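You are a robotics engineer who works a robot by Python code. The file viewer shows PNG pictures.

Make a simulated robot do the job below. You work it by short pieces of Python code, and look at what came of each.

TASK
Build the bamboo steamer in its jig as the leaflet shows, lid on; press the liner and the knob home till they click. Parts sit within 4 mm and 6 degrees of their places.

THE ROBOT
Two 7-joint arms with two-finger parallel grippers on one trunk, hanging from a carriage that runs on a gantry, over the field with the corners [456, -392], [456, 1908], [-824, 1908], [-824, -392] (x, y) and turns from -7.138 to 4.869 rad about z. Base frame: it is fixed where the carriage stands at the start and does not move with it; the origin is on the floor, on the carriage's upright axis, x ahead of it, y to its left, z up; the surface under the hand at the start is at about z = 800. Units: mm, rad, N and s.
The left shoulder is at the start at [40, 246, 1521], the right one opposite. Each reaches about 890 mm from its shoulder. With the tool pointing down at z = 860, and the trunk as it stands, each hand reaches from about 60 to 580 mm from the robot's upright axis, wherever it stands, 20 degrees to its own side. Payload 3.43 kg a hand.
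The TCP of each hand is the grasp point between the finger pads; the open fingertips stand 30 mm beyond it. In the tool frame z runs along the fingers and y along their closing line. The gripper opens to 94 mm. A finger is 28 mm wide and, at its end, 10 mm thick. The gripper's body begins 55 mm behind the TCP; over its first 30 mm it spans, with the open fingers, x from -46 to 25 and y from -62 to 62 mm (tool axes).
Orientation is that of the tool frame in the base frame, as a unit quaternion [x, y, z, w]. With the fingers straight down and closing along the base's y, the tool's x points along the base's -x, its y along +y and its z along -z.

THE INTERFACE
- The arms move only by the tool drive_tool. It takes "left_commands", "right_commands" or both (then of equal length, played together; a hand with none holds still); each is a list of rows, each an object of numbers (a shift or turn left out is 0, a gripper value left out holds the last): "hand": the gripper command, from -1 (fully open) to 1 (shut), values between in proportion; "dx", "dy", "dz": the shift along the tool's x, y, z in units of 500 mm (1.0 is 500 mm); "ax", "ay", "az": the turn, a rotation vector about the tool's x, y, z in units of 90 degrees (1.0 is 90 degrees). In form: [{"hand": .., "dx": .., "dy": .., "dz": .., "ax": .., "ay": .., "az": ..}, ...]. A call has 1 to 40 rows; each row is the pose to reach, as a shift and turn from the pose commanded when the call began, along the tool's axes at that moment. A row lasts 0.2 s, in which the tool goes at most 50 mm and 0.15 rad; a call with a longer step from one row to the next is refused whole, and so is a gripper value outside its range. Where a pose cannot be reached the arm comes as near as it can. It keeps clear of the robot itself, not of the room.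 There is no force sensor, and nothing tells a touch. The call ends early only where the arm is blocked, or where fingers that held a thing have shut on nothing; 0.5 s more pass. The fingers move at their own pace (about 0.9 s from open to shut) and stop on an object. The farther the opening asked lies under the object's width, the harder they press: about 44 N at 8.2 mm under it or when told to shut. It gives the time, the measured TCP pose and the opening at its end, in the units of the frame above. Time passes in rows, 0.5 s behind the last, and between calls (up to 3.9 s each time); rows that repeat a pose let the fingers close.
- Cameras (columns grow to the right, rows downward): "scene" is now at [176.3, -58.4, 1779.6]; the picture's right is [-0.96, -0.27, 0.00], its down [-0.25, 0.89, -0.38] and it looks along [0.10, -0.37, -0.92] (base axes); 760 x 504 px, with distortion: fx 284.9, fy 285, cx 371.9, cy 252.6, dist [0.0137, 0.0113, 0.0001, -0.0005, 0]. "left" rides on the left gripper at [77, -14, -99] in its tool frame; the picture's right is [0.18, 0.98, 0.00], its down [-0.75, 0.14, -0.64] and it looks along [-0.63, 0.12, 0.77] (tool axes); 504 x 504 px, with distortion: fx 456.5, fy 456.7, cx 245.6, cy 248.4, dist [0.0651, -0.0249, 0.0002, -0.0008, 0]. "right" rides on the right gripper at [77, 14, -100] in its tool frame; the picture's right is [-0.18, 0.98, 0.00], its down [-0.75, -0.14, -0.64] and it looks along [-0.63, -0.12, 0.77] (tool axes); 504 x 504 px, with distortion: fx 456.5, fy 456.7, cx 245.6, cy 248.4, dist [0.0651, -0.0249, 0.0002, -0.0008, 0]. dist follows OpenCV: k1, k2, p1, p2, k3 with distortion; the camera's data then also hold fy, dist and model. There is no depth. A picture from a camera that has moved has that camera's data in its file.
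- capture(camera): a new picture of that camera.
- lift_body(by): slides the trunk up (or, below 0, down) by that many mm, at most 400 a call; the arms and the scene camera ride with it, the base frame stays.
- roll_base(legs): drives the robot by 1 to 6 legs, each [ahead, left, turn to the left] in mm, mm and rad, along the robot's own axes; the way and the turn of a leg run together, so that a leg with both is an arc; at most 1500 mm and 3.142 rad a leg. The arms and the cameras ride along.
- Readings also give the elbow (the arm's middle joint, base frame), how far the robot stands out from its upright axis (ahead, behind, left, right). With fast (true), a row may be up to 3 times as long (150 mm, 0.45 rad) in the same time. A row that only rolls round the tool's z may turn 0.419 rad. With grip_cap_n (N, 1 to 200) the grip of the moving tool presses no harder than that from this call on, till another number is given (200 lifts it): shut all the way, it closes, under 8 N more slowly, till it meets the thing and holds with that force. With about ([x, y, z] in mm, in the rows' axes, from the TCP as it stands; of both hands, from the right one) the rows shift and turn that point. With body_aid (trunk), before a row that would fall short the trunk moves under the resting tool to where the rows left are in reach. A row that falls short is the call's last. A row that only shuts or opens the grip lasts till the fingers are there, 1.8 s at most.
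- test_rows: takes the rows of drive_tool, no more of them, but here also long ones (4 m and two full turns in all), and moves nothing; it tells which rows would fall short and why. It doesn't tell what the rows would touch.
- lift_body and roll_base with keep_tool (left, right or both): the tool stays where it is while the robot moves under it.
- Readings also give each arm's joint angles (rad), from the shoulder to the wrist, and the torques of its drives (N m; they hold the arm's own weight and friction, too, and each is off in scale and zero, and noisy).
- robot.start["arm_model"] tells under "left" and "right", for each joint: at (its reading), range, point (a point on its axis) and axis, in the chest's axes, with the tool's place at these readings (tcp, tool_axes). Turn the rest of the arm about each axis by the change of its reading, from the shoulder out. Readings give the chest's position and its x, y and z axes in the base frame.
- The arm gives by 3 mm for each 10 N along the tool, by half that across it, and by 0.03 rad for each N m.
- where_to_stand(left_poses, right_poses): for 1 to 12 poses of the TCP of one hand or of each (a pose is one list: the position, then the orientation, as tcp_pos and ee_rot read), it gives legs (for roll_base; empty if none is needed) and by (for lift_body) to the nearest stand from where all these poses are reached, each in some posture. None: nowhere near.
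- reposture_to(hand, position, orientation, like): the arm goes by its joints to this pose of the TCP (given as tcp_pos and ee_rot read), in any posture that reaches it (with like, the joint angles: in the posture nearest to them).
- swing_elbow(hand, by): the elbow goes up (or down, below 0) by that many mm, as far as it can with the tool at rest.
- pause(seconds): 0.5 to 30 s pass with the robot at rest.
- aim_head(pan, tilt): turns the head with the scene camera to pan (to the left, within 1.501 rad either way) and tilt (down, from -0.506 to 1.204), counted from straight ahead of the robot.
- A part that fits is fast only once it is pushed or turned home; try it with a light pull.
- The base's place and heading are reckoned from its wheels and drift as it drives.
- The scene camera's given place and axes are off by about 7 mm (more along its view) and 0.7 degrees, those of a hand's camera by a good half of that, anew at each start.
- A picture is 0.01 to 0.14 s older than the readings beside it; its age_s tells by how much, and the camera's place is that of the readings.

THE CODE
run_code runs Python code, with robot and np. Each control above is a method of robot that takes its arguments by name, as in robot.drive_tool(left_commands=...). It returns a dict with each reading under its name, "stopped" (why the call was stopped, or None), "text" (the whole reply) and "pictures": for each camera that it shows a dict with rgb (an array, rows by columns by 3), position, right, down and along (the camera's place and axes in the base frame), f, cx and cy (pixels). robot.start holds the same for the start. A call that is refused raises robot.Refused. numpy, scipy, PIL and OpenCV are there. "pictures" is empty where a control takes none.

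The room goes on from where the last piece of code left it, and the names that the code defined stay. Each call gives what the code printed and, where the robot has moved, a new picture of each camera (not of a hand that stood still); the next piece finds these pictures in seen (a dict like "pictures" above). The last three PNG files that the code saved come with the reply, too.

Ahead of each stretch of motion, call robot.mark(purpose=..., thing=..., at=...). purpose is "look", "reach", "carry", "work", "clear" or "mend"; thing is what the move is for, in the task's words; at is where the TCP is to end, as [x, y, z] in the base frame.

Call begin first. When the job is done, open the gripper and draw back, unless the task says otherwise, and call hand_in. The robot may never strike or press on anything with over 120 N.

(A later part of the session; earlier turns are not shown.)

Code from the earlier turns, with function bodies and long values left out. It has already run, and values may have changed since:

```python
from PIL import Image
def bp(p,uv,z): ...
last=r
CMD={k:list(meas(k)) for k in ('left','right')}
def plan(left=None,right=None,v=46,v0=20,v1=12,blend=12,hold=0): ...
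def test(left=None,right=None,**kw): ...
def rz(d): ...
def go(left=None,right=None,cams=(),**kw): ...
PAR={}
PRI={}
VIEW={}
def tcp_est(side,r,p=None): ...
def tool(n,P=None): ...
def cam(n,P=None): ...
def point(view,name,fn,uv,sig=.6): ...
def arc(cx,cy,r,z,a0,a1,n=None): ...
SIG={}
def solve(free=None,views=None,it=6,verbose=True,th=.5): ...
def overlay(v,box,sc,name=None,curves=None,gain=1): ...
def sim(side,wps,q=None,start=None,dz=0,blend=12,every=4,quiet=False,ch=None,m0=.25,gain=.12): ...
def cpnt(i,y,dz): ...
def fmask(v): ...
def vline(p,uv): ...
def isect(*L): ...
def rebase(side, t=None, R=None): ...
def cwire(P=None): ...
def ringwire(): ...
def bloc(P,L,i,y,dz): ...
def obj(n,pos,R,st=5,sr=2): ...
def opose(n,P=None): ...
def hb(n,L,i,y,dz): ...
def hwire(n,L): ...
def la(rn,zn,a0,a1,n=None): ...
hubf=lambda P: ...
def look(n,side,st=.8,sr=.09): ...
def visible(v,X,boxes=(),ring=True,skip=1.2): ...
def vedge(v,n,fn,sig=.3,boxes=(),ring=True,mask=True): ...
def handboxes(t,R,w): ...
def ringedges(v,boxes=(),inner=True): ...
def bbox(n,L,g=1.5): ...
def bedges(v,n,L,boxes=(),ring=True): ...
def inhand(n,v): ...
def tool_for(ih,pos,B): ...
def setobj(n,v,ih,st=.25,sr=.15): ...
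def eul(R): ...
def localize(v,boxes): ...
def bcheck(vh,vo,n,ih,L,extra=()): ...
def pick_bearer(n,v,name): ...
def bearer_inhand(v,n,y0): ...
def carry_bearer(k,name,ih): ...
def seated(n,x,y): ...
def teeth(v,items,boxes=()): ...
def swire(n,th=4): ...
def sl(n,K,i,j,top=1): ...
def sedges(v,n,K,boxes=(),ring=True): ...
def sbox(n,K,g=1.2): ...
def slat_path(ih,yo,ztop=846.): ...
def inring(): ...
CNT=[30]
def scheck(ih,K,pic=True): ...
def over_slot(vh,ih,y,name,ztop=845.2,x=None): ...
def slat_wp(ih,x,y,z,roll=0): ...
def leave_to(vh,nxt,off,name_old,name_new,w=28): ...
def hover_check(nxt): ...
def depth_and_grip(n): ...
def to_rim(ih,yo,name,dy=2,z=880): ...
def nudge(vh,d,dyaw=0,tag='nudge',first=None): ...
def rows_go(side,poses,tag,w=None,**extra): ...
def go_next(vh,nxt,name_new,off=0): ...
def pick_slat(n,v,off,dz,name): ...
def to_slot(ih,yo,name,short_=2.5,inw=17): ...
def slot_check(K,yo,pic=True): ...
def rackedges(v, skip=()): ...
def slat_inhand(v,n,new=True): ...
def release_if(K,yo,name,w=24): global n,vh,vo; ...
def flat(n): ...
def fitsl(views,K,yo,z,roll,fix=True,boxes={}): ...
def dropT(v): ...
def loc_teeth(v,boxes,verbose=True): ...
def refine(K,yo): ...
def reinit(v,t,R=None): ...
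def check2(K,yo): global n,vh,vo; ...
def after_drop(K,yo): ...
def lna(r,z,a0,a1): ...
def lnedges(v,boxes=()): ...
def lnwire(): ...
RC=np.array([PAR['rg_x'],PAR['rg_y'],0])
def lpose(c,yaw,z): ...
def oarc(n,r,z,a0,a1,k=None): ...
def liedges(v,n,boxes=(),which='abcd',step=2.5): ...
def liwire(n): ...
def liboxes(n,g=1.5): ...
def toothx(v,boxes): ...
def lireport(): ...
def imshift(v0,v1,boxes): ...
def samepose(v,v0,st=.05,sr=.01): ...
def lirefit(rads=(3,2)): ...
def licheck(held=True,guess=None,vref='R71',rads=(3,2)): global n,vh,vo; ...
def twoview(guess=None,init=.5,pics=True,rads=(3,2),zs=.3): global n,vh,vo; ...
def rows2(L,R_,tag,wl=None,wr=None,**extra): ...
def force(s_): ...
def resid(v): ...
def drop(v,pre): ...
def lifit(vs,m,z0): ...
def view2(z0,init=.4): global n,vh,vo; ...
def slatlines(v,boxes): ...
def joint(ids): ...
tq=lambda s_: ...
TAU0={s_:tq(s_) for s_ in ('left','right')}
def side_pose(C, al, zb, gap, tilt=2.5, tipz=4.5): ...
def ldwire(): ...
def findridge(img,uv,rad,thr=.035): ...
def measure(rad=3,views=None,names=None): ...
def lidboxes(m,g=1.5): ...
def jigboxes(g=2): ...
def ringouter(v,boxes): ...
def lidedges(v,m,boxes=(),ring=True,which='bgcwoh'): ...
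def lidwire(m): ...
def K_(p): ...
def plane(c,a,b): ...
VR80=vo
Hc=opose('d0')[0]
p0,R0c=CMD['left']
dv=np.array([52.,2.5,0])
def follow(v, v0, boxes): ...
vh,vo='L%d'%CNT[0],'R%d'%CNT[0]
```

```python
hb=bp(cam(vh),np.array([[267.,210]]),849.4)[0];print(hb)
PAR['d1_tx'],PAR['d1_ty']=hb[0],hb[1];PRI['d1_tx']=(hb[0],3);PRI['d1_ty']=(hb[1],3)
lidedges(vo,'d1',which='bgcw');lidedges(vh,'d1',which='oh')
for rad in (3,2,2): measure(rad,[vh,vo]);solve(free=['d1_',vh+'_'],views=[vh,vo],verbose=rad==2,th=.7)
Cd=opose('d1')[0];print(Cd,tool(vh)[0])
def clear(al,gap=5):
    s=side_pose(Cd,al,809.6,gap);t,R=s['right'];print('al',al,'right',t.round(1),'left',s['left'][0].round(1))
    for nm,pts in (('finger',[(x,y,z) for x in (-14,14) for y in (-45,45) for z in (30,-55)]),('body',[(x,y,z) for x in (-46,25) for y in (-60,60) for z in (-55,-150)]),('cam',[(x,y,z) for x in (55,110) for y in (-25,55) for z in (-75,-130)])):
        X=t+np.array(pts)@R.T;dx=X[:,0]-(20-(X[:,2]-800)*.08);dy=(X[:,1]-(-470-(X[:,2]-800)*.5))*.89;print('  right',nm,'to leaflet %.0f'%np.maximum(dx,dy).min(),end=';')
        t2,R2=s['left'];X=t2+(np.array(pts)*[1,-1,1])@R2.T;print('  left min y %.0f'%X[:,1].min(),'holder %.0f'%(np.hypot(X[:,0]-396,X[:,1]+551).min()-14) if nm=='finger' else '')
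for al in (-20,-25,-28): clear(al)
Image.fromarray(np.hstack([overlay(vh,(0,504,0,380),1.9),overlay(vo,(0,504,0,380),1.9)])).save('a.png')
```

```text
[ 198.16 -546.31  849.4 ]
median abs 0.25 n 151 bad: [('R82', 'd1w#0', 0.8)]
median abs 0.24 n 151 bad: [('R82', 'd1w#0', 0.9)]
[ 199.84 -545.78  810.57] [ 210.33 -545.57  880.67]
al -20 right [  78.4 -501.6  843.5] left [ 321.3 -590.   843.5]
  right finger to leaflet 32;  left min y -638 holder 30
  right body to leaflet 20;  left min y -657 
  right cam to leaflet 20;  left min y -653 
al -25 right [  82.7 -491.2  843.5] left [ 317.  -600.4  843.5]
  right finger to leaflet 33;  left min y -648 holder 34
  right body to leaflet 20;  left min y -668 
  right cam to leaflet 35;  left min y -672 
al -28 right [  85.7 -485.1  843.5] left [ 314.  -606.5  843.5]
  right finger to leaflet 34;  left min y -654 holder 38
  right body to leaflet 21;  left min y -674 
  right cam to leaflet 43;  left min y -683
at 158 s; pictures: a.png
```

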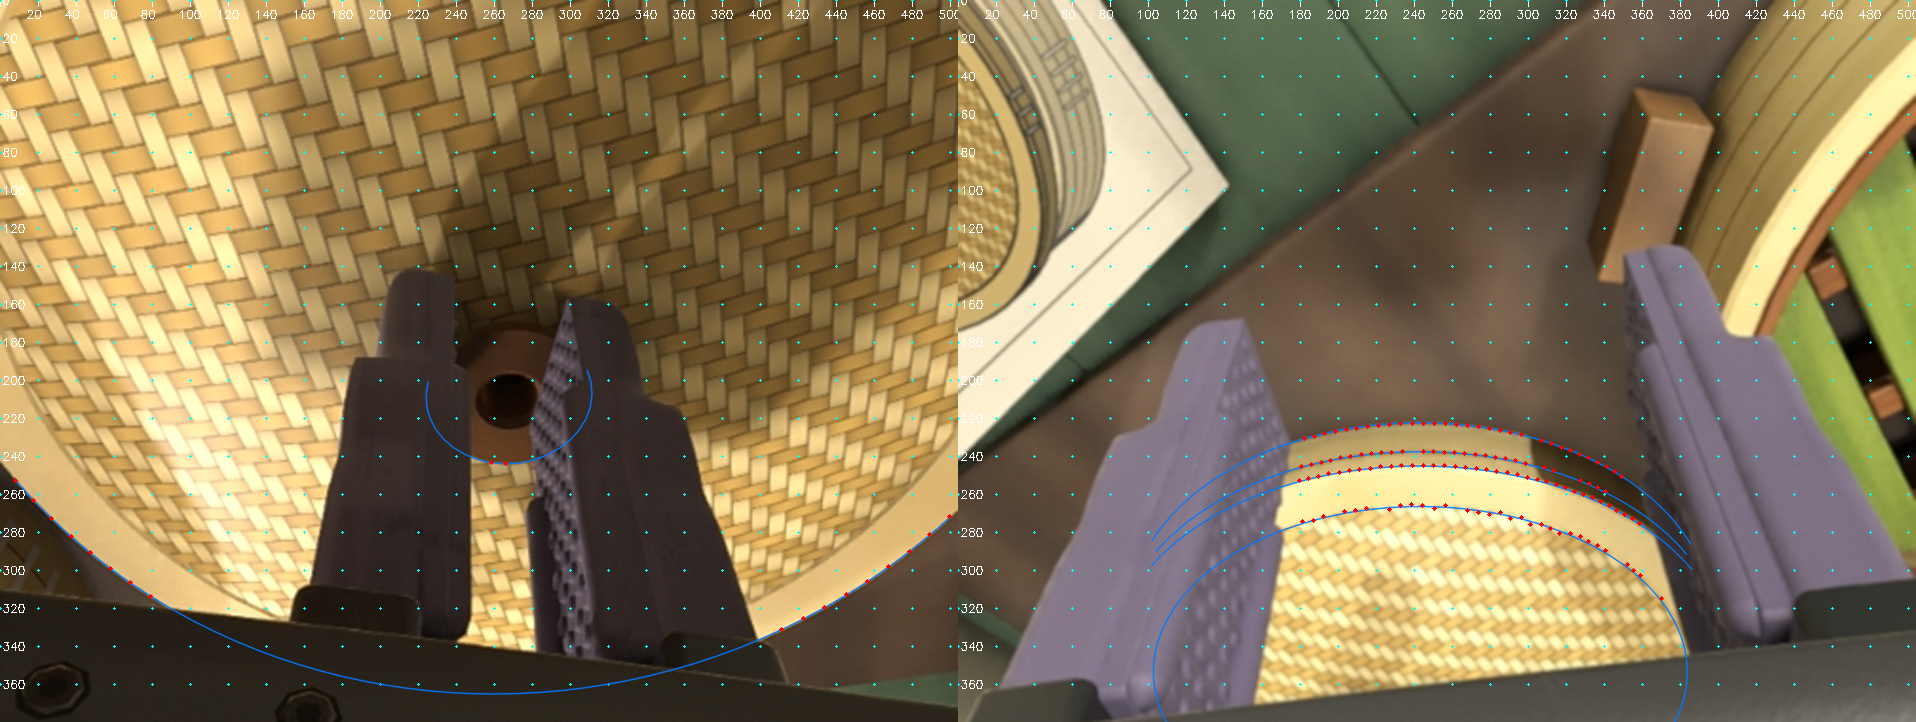

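```python
AL=-22.;sp=side_pose(Cd,AL,809.6,5,tipz=6);rebase('right',*tool(vo));pl=CMD['left'][0];CMD['left'][0]=pl+[.3,-1.1,0];pl=CMD['left'][0]
uL=rz(AL)@[1.,0,0]
WL=[(pl+[0,0,14],),(pl+[14,-6,20],None,26),(sp['left'][0]+[0,0,42]+uL*2,sp['left'][1],60),(sp['left'][0]+[0,0,18]+uL*1,),sp['left']]
WR=[(sp['right'][0]+[0,0,42]-uL*3,sp['right'][1]),(sp['right'][0]+[0,0,18]-uL,),sp['right']]
sim('left',WL,quiet=True,blend=6);sim('right',WR,quiet=True,blend=6)
rows,_=plan(left=WL,right=WR,blend=6,v=34,v0=10,v1=6)
for s_ in ('left','right'): print(np.array([CMD[s_][0]+CMD[s_][1]@[q['dx']*500,q['dy']*500,q['dz']*500] for q in rows[s_+'_commands']]).round(1))
robot.mark(purpose='reach',thing='the lid',at=sp['left'][0].tolist())
go(left=WL,right=WR,blend=6,v=34,v0=10,v1=6,tag='beside lid')
```

```text
worst margin 0.41 j5 err 0.0 smin 0.065 [ 0.61  0.25 -0.9   0.66 -0.88 -0.66 -0.54] elbow [ 436. -365. 1258.]
  worst margin 0.49 j5 err 0.0 smin 0.096 [ 0.91  0.1  -2.    1.   -0.78 -0.29  1.26] elbow [-124. -403. 1303.]
[[ 211.5 -542.5  884.6]
 [ 220.7 -546.5  893.8]
 [ 246.8 -558.8  894. ]
 [ 274.4 -572.2  891.4]
 [ 302.1 -585.6  888.8]
 [ 321.  -594.7  877.6]
 [ 320.4 -594.5  860.2]
 [ 319.9 -594.3  850.4]
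 [ 319.7 -594.2  845. ]]
[[  46.7 -432.1  931.6]
 [  51.1 -441.3  925.2]
 [  58.9 -457.8  913.7]
 [  67.2 -475.2  901.6]
 [  75.3 -492.   889.2]
 [  78.6 -496.8  869.1]
 [  79.4 -497.1  856.2]
 [  79.8 -497.3  849. ]
 [  80.  -497.4  845. ]]
left tcp [ 321.2 -594.3  845.5] err [ 1.5 -0.1  0.5] rot err deg [-0.03 -0.04 -0.15] w 59.8 
   q [0.613, 0.258, -0.908, 0.663, -0.883, -0.651, -0.531] tau [15.42, 1.15, 3.27, 3.23, -0.48, -0.14, -0.05] elbow [435.3, -365.8, 1256.0]
right tcp [  78.4 -495.8  842.9] err [-1.6  1.6 -2.1] rot err deg [ 0.23 -0.11  0.1 ] w 60.8 
   q [0.899, 0.105, -1.969, 0.988, -0.782, -0.305, 1.234] tau [16.09, -2.62, 4.15, 2.41, 0.02, -0.34, 0.3] elbow [-123.3, -397.8, 1299.2]
t 160.5 chest [135.6, -108.6, 1520.6] stopped None
LOG 90 beside lid []
at 160 s; pictures: scene, right, left
```

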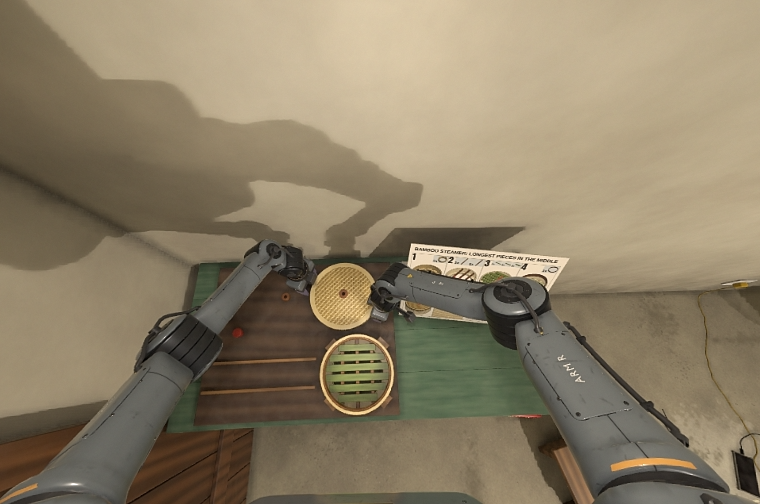

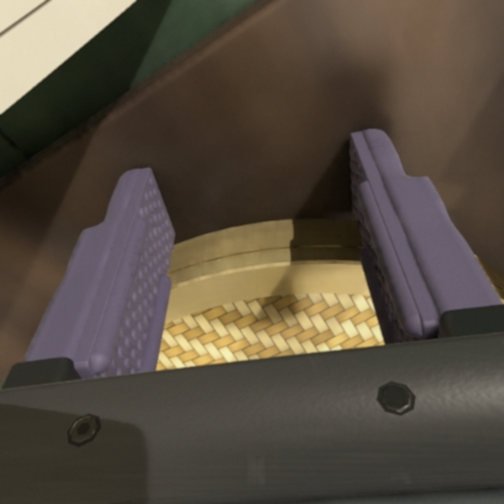

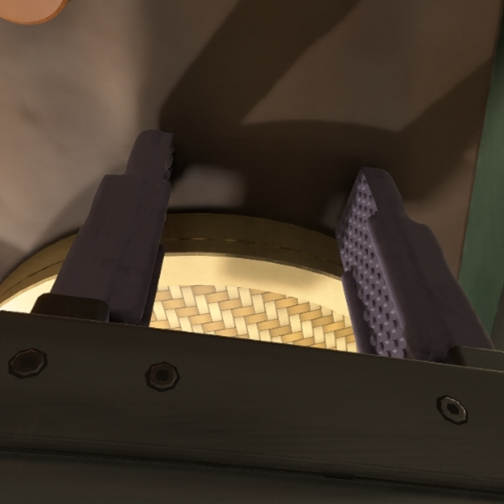

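```python
def contacts(m):
    t0,R0_=opose(m)
    for v,s_ in ((vh,'left'),(vo,'right')):
        t,R=tool(v);w=VIEW[v]['w'];X=(t+np.array([[-14,k*w/2,28] for k in (-1,1)])@R.T-t0)@R0_
        print(s_,'tool',t,'vs cmd',(t-CMD[s_][0]).round(1),eul(R@CMD[s_][1].T),'gaps',(np.hypot(X[:,0],X[:,1])-PAR['lm_R']).round(2),'height',X[:,2].round(1),'angle',np.degrees(np.arctan2(X[:,1],X[:,0])).round(1),'vs reading',(t-tcp_est(s_,last)[0]).round(1))
CNT[0]+=1;vh,vo='L%d'%CNT[0],'R%d'%CNT[0];obj('d2',Cd,np.eye(3),1,.03);PRI['d2_tz']=(Cd[2],.1)
OFF={'left':np.array([0,.6,-.3]),'right':np.array([1.2,1.9,.8])}
for v,s_ in ((vh,'left'),(vo,'right')):
    look(v,s_,.7,.1);VIEW[v]['t']=tcp_est(s_,last)[0]*.7+VIEW[v]['t']*.3+OFF[s_];lidedges(v,'d2',which='bgcwoh')
Image.fromarray(np.hstack([overlay(vh,(0,504,0,380),1.9,curves=lidwire('d2')),overlay(vo,(0,504,0,380),1.9,curves=lidwire('d2'))])).save('a.png')
for rad in (5,3,2): measure(rad,[vh,vo]);solve(free=['d2_',vh+'_',vo+'_'],views=[vh,vo],verbose=rad==2,th=.7)
print(opose('d2')[0]);contacts('d2')
Image.fromarray(np.hstack([overlay(vh,(0,504,0,380),1.9),overlay(vo,(0,504,0,380),1.9)])).save('b.png')
```

```text
L83 tcp by picture [ 320.99 -594.05  846.45] last [ 321.28 -593.94  845.38]
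R83 tcp by picture [  80.38 -495.49  843.74] last [  78.81 -495.83  843.15]
median abs 0.46 n 125 bad: [('L83', 'd2w#0', 1.1), ('R83', 'd2w#1', 1.2)]
[ 200.13 -546.02  810.57]
left tool [ 321.77 -592.86  845.56] vs cmd [2.1 1.3 0.6] [-0.08  0.12 -0.12] gaps [6.75 5.57] height [7.6 7.7] angle [ -6.5 -35.6] vs reading [0.5 1.1 0.2]
right tool [  79.77 -494.23  843.97] vs cmd [-0.2  3.1 -1. ] [0.17 0.   0.26] gaps [6.12 7.94] height [5.9 6.1] angle [171.3 141.9] vs reading [1.  1.6 0.8]
at 160 s; pictures: a.png, b.png
```

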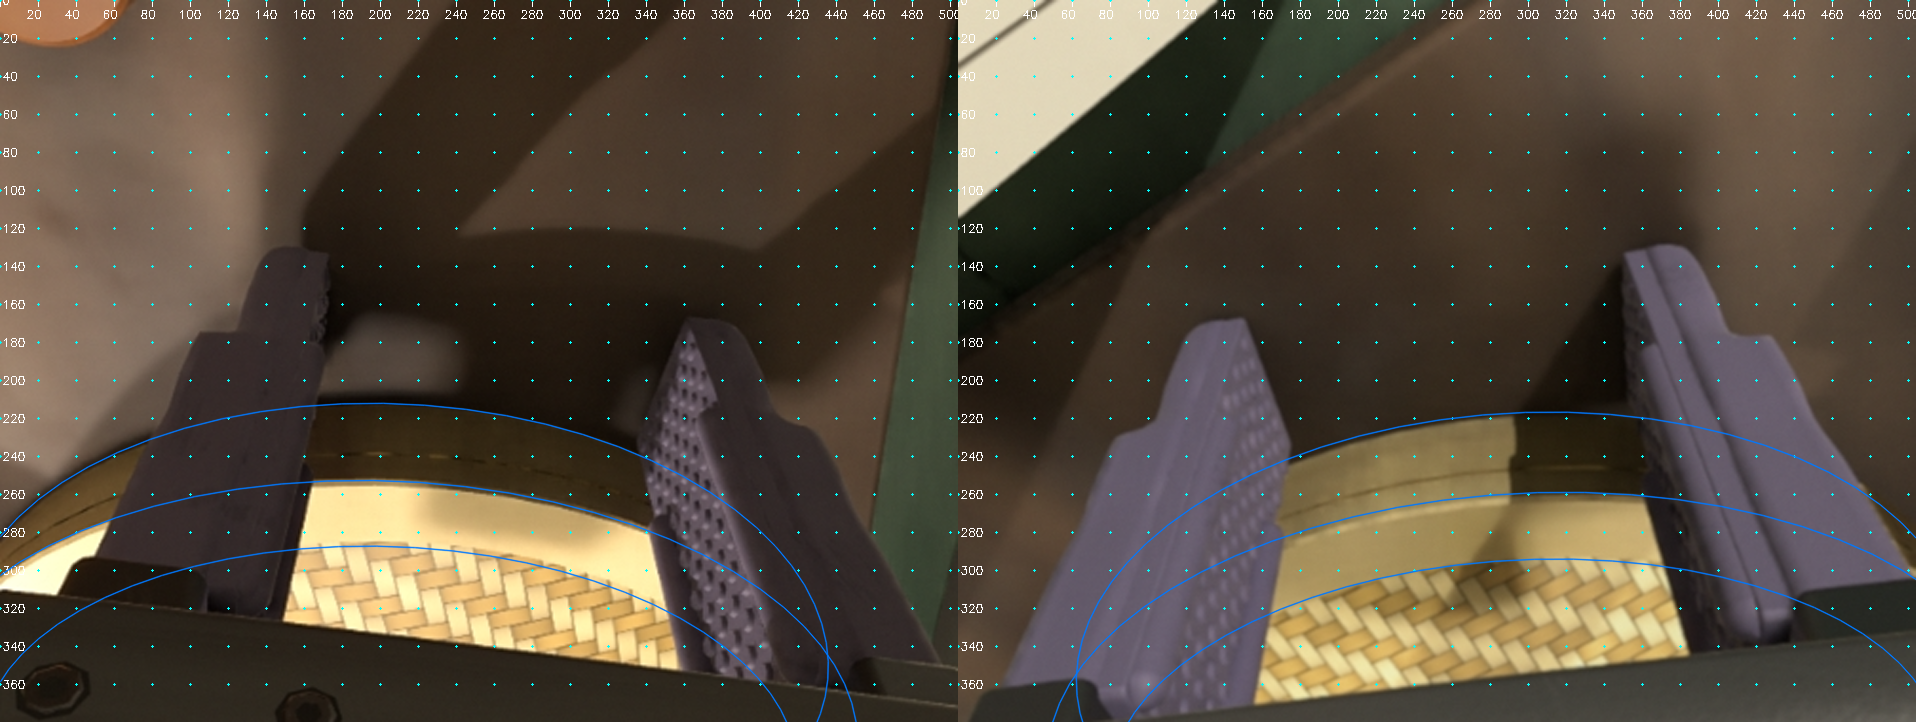

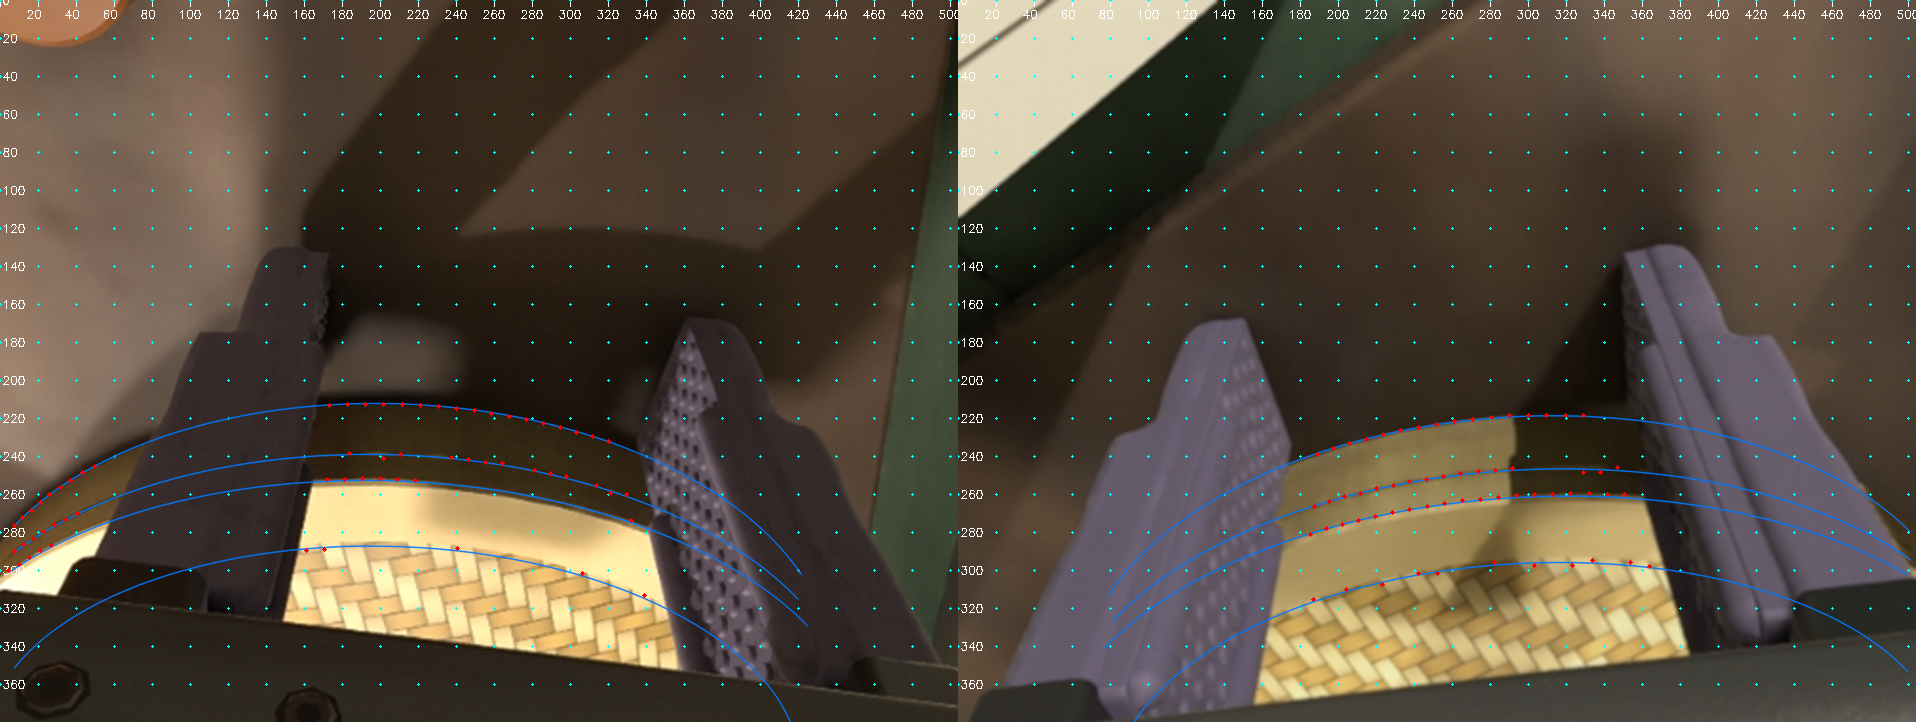

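```python
Cd=opose('d2')[0]
for v,s_ in ((vh,'left'),(vo,'right')): CMD[s_][0]=CMD[s_][0]*.35+tool(v)[0]*.65
TAU0={s_:tq(s_) for s_ in ('left','right')}
P=[side_pose(Cd,AL,809.6,g_,tipz=6) for g_ in (1.5,-1.5,-3.6)]
robot.mark(purpose='reach',thing='the lid',at=side_pose(Cd,AL,809.6,0,tipz=6)['left'][0].tolist())
r=rows2([p['left'] for p in P],[p['right'] for p in P],'clamp lid');print(force('left'),force('right'))
```

```text
left tcp [ 314.1 -593.2  844.8] err [ 2.1 -2.  -0.2] rot err deg [-0.31 -0.34  0.22] w 59.8 
   q [0.611, 0.248, -0.913, 0.668, -0.874, -0.668, -0.517] tau [13.94, -5.64, 2.59, 4.68, -1.53, 1.07, -0.1] elbow [432.7, -362.8, 1258.8]
right tcp [  83.6 -502.3  844.6] err [-4.7 -1.5 -0.4] rot err deg [0.42 0.32 0.69] w 61.4 
   q [0.909, 0.065, -1.993, 0.935, -0.789, -0.267, 1.243] tau [18.31, -7.36, 6.52, 2.11, 2.23, -0.06, 0.44] elbow [-114.5, -402.3, 1303.5]
t 161.3 chest [134.9, -108.9, 1521.3] stopped None
LOG 91 clamp lid []
[-7.09  3.63  0.16] [ 7.2  -5.01 -3.71]
at 161 s; pictures: scene, right, left
```

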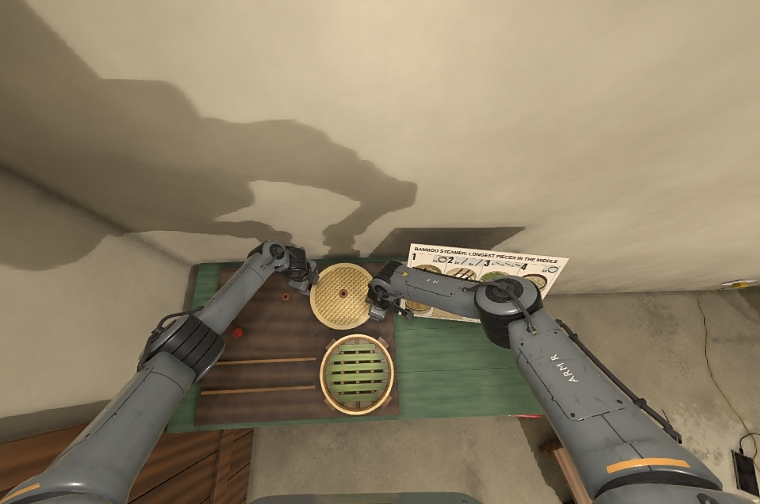

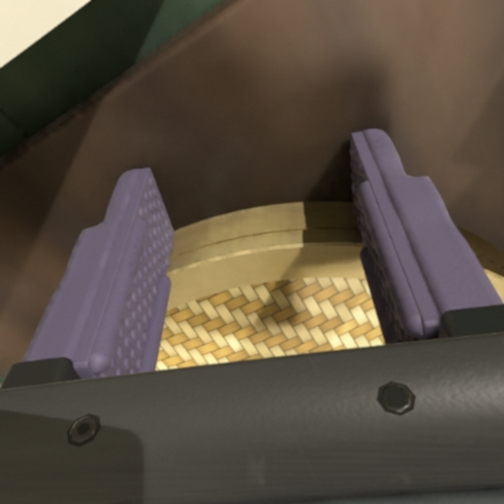

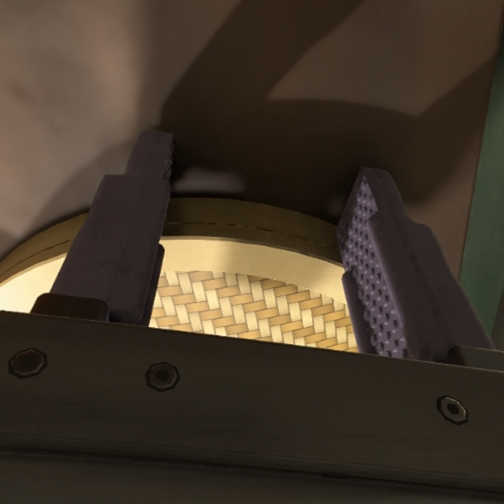

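```python
def lidview(m0,m,d=(0,0,0),sr=.03,sz=.1,ring=False,st=1,rads=(5,3,2)):
    global vh,vo
    CNT[0]+=1;vh,vo='L%d'%CNT[0],'R%d'%CNT[0];t,R=opose(m0);obj(m,t+d,R,st,sr);PRI[m+'_tz']=(t[2]+d[2],sz)
    for v,s_ in ((vh,'left'),(vo,'right')):
        look(v,s_,.7,.1);VIEW[v]['t']=tcp_est(s_,last)[0]*.7+VIEW[v]['t']*.3+OFF[s_];lidedges(v,m,ring=False,which='bgcw')
    for rad in rads: measure(rad,[vh,vo]);solve(free=[m+'_',vh+'_',vo+'_'],views=[vh,vo],verbose=rad==2,th=.7)
    t,R=opose(m);print('lid',t,'normal',np.degrees(R[:2,2]).round(2));contacts(m)
    Image.fromarray(np.hstack([overlay(vh,(0,504,0,380),1.9),overlay(vo,(0,504,0,380),1.9)])).save('b.png')
lidview('d2','d3')
```

```text
L84 tcp by picture [ 313.92 -592.78  846.64] last [ 314.28 -593.27  845.2 ]
R84 tcp by picture [  84.45 -501.62  844.84] last [  83.77 -502.48  844.13]
median abs 0.38 n 128 bad: [('L84', 'd3w#0', 0.7), ('R84', 'd3w#1', 1.0)]
lid [ 200.3  -546.12  810.56] normal [0.01 0.  ]
left tool [ 314.86 -591.98  845.65] vs cmd [ 2.9 -0.8  0.7] [-0.21 -0.5   0.23] gaps [-0.28 -0.22] height [7.6 7.6] angle [ -6.4 -37.2] vs reading [0.6 1.3 0.5]
right tool [  84.4  -500.82  845.04] vs cmd [-3.9  0.   0.1] [0.42 0.42 0.62] gaps [0.94 0.97] height [6.8 7.1] angle [174.3 142.9] vs reading [0.6 1.7 0.9]
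at 161 s; pictures: b.png
```

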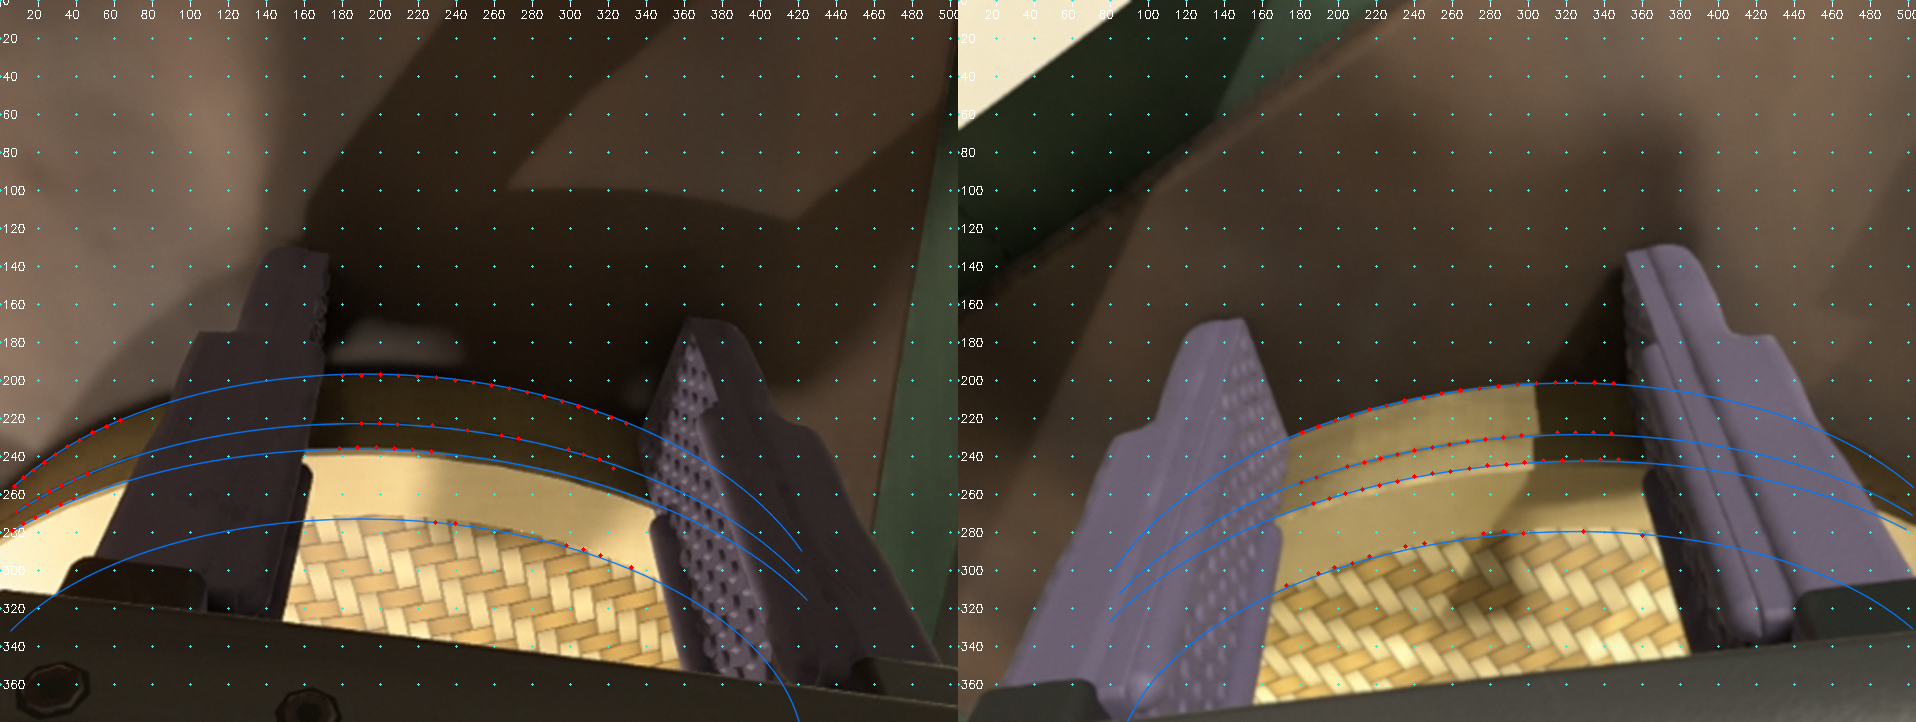

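```python
GQ=-7.2
P=[side_pose(Cd,AL,809.6+dz,g_,tipz=6) for g_,dz in ((-5.6,0),(GQ,0),(GQ,3),(GQ,10),(GQ,19),(GQ,25))]
robot.mark(purpose='carry',thing='the lid',at=side_pose(RC,AL,852,0,tipz=6)['left'][0].tolist())
r=rows2([p['left'] for p in P],[p['right'] for p in P],'lift lid');print(force('left'),force('right'))
```

```text
left tcp [ 313.8 -594.9  870. ] err [ 5.1 -5.   0. ] rot err deg [-0.45 -1.01  0.1 ] w 59.8 
   q [0.599, 0.295, -0.888, 0.805, -0.958, -0.735, -0.428] tau [12.61, -9.22, 2.73, 7.17, -1.93, 2.32, 0.07] elbow [449.3, -361.1, 1260.9]
right tcp [  84.6 -502.7  866.7] err [-7.  -0.5 -3.3] rot err deg [0.57 1.11 0.8 ] w 61.5 
   q [0.949, 0.103, -1.965, 1.042, -0.85, -0.312, 1.286] tau [19.93, -10.49, 10.06, 3.78, 3.82, 0.53, 0.45] elbow [-128.0, -411.1, 1313.0]
t 162.9 chest [134.9, -109.0, 1521.2] stopped None
LOG 92 lift lid []
[-12.9    5.93   2.11] [13.68 -6.42 -0.6 ]
at 163 s; pictures: scene, right, left
```

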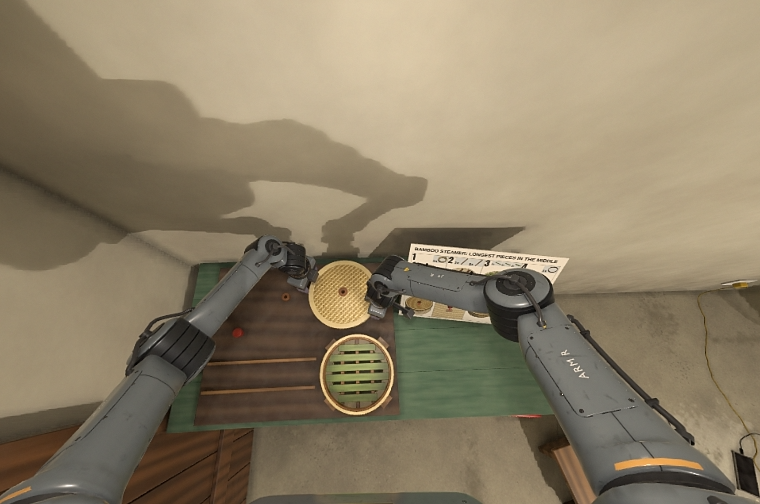

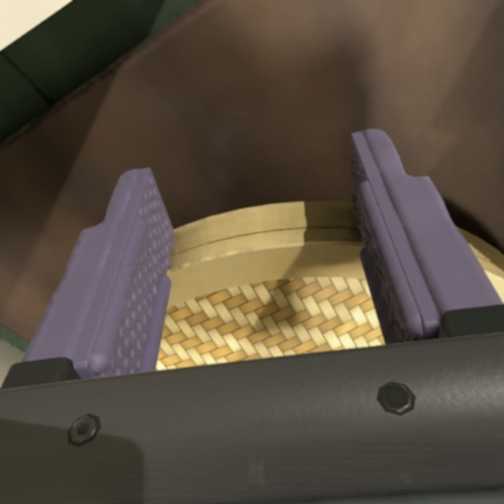

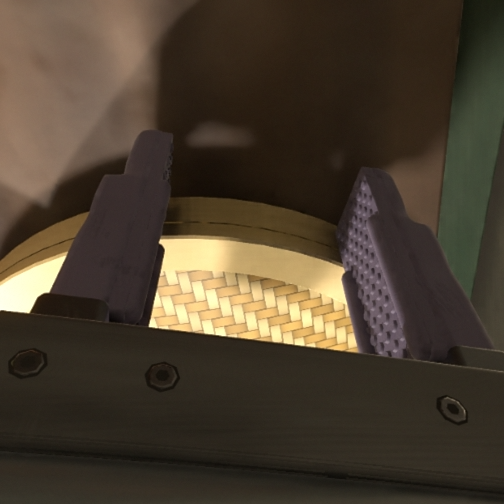

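```python
lidview('d3','d4',(0,0,25),sr=.6,sz=2,st=2)
```

```text
L85 tcp by picture [ 313.42 -594.26  870.59] last [ 313.38 -595.16  870.07]
R85 tcp by picture [  85.03 -502.45  868.37] last [  84.3  -502.82  866.79]
median abs 0.23 n 131 bad: [('L85', 'd4w#0', 1.2), ('R85', 'd4w#1', 1.0)]
lid [ 199.75 -546.2   834.07] normal [ 0.02 -0.23]
left tool [ 314.04 -593.55  870.05] vs cmd [ 5.4 -3.7  0.1] [-0.42 -1.05  0.04] gaps [0.  0.6] height [8.4 8.6] angle [ -7.2 -37.9] vs reading [ 0.7  1.6 -0. ]
right tool [  85.13 -501.54  868.13] vs cmd [-6.5  0.6 -1.8] [0.49 1.02 0.73] gaps [-0.15 -0.1 ] height [6.3 6.1] angle [174.5 142.8] vs reading [0.8 1.3 1.3]
at 163 s; pictures: b.png
```

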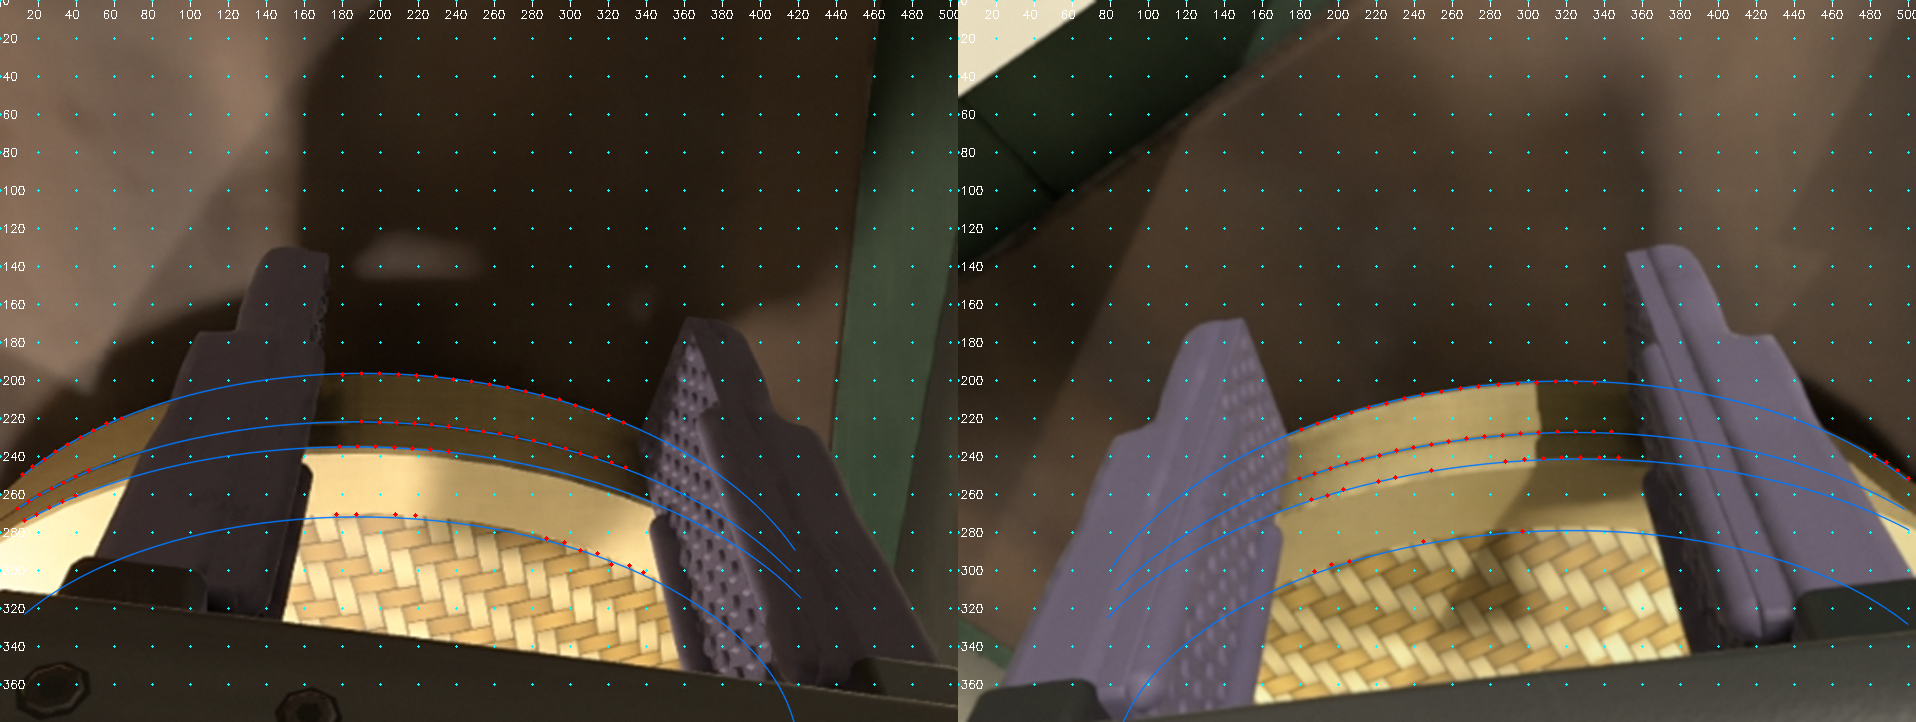

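```python
t4=opose('d4')[0];dC=np.array([RC[0]-t4[0],RC[1]-t4[1],0])
off=[np.array([0,0,38.]),dC*.07+[0,0,55],dC*.94+[0,0,55],dC+[0,0,52],dC+[0,0,878.0-t4[2]]]
WL=[(CMD['left'][0]+o,) for o in off];WR=[(CMD['right'][0]+o,) for o in off]
sim('left',WL,blend=6,every=3);sim('right',WR,blend=6,every=3)
KW=dict(blend=6,v=22,v0=6,v1=4)
rows,_=plan(left=WL,right=WR,**KW);print(np.array([t4+CMD['left'][1]@[q['dx']*500,q['dy']*500,q['dz']*500] for q in rows['left_commands']]).round(1).tolist());test(left=WL,right=WR,**KW)
```

```text
[ 309. -590.  870.] [ 0.59  0.3  -0.88  0.82 -0.97 -0.73 -0.42] margin 0.50 j5 elbow [ 451. -358. 1257.]
[ 306. -574.  923.] [ 0.54  0.38 -0.8   1.11 -1.19 -0.83 -0.2 ] margin 0.27 j5 elbow [ 481. -342. 1255.]
[ 296. -516.  925.] [ 0.41  0.45 -0.8   1.35 -1.24 -0.89 -0.05] margin 0.22 j5 elbow [ 502. -304. 1241.]
[ 285. -456.  925.] [ 0.29  0.5  -0.82  1.53 -1.25 -0.94  0.06] margin 0.22 j5 elbow [ 519. -269. 1232.]
[ 275. -397.  925.] [ 0.18  0.54 -0.86  1.69 -1.22 -1.    0.13] margin 0.25 j5 elbow [ 533. -236. 1228.]
[ 267. -351.  914.] [ 0.1   0.58 -0.92  1.76 -1.08 -1.05  0.09] margin 0.38 j5 elbow [ 543. -210. 1227.]
  worst margin 0.21 j5 err 0.0 smin 0.067 [ 0.1   0.58 -0.92  1.76 -1.08 -1.05  0.09] elbow [ 543. -210. 1227.]
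[  92. -502.  870.] [ 0.95  0.11 -1.96  1.06 -0.84 -0.32  1.3 ] margin 0.51 j2 elbow [-127. -411. 1313.]
[  89. -486.  923.] [ 1.02  0.21 -1.91  1.33 -0.95 -0.41  1.43] margin 0.51 j5 elbow [-162. -423. 1337.]
[  79. -428.  925.] [ 0.99  0.28 -1.94  1.53 -0.95 -0.53  1.53] margin 0.51 j5 elbow [-187. -413. 1329.]
[  68. -369.  925.] [ 0.95  0.34 -1.98  1.69 -0.94 -0.65  1.6 ] margin 0.53 j5 elbow [-205. -399. 1319.]
[  58. -309.  925.] [ 0.89  0.37 -2.03  1.81 -0.92 -0.78  1.66] margin 0.53 j3 elbow [-217. -384. 1306.]
[  50. -263.  914.] [ 0.83  0.39 -2.1   1.85 -0.84 -0.87  1.65] margin 0.47 j3 elbow [-221. -368. 1292.]
  worst margin 0.47 j3 err 0.0 smin 0.078 [ 0.83  0.39 -2.1   1.85 -0.84 -0.87  1.65] elbow [-221. -368. 1292.]
[[199.7, -546.2, 839.9], [199.7, -546.2, 850.5], [199.6, -545.3, 869.2], [197.4, -532.7, 885.1], [194.0, -513.1, 889.1], [190.3, -491.9, 889.1], [186.6, -470.6, 889.1], [182.9, -449.4, 889.1], [179.2, -428.2, 889.1], [175.5, -406.9, 889.1], [171.8, -385.7, 889.1], [168.1, -364.5, 889.1], [164.4, -343.2, 889.1], [160.7, -322.0, 888.6], [158.7, -310.9, 885.7], [158.2, -307.7, 881.3], [158.0, -306.9, 878.0]]
17 rows
every row is in reach
at 163 s; pictures: scene
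```

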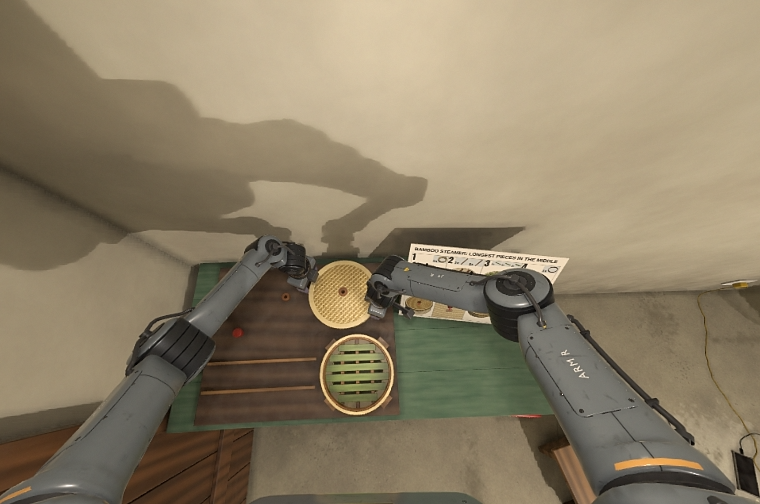

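```python
go(left=WL,right=WR,tag='lid over ring',**KW)
```

```text
left tcp [ 272.  -353.7  914. ] err [ 5.  -3.1  0.1] rot err deg [-0.45 -1.01  0.1 ] w 59.9 
   q [0.096, 0.572, -0.902, 1.754, -1.103, -1.072, 0.094] tau [2.32, -4.94, -0.4, 8.58, -0.42, 2.5, -0.06] elbow [542.8, -206.6, 1226.3]
right tcp [  41.2 -263.8  913. ] err [-8.7 -0.9 -0.9] rot err deg [0.53 0.88 0.69] w 61.5 
   q [0.85, 0.389, -2.115, 1.848, -0.855, -0.855, 1.658] tau [11.89, -5.94, 10.18, 7.0, 2.74, -0.82, 0.43] elbow [-222.3, -371.2, 1297.0]
t 166.7 chest [134.7, -108.0, 1519.3] stopped None
LOG 93 lid over ring []
at 167 s; pictures: scene, right, left
```

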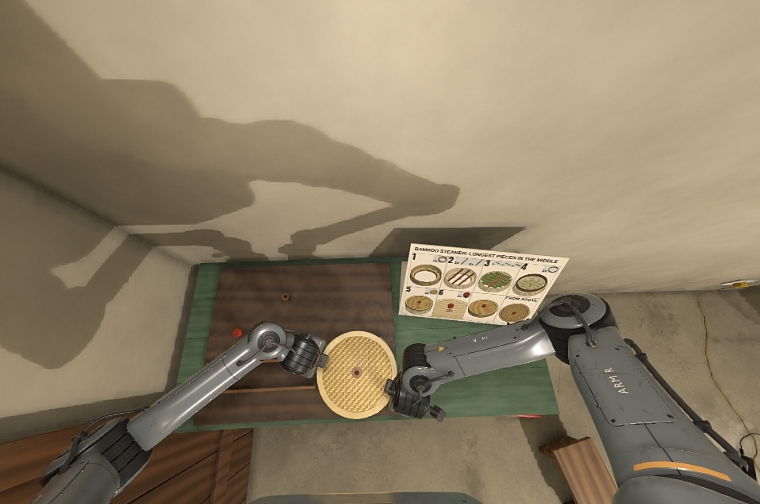

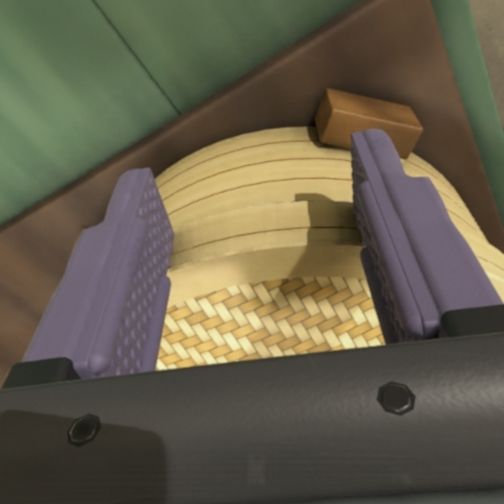

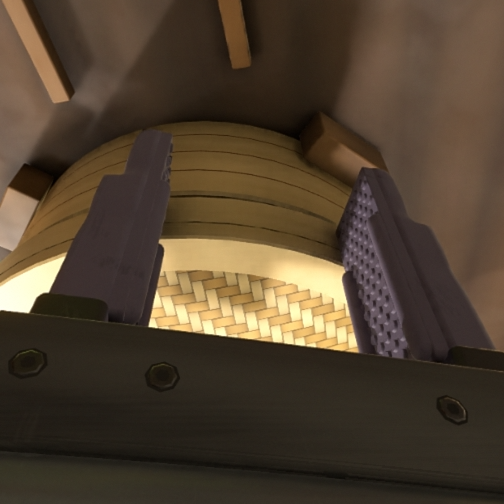

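```python
lidview('d4','d5',off[-1],sr=.6,sz=2,st=3)
def gwire(): return [arc(RC[0],RC[1],108,PAR['gv_'+k],0,360) for k in 'b012']
Image.fromarray(np.hstack([overlay(vh,(0,504,0,380),1.9,curves=gwire()),overlay(vo,(0,504,0,380),1.9,curves=gwire())])).save('a.png')
```

```text
L86 tcp by picture [ 272.28 -353.76  915.1 ] last [ 271.67 -353.54  913.48]
R86 tcp by picture [  42.84 -262.19  913.41] last [  41.16 -263.18  912.37]
median abs 0.26 n 131 bad: [('L86', 'd5w#0', 1.4), ('R86', 'd5w#1', 1.1)]
lid [ 157.58 -305.6   878.03] normal [ 0.25 -0.6 ]
left tool [ 272.24 -352.83  913.76] vs cmd [ 5.3 -2.3 -0.1] [-0.5  -1.03  0.11] gaps [0.29 0.83] height [8.7 9.2] angle [ -7.1 -37.7] vs reading [0.6 0.7 0.3]
right tool [  42.49 -261.23  913.38] vs cmd [-7.4  1.6 -0.5] [0.41 1.03 0.65] gaps [0.37 0.09] height [7.1 6.6] angle [174.7 143.1] vs reading [1.3 1.9 1. ]
at 167 s; pictures: b.png, a.png
```

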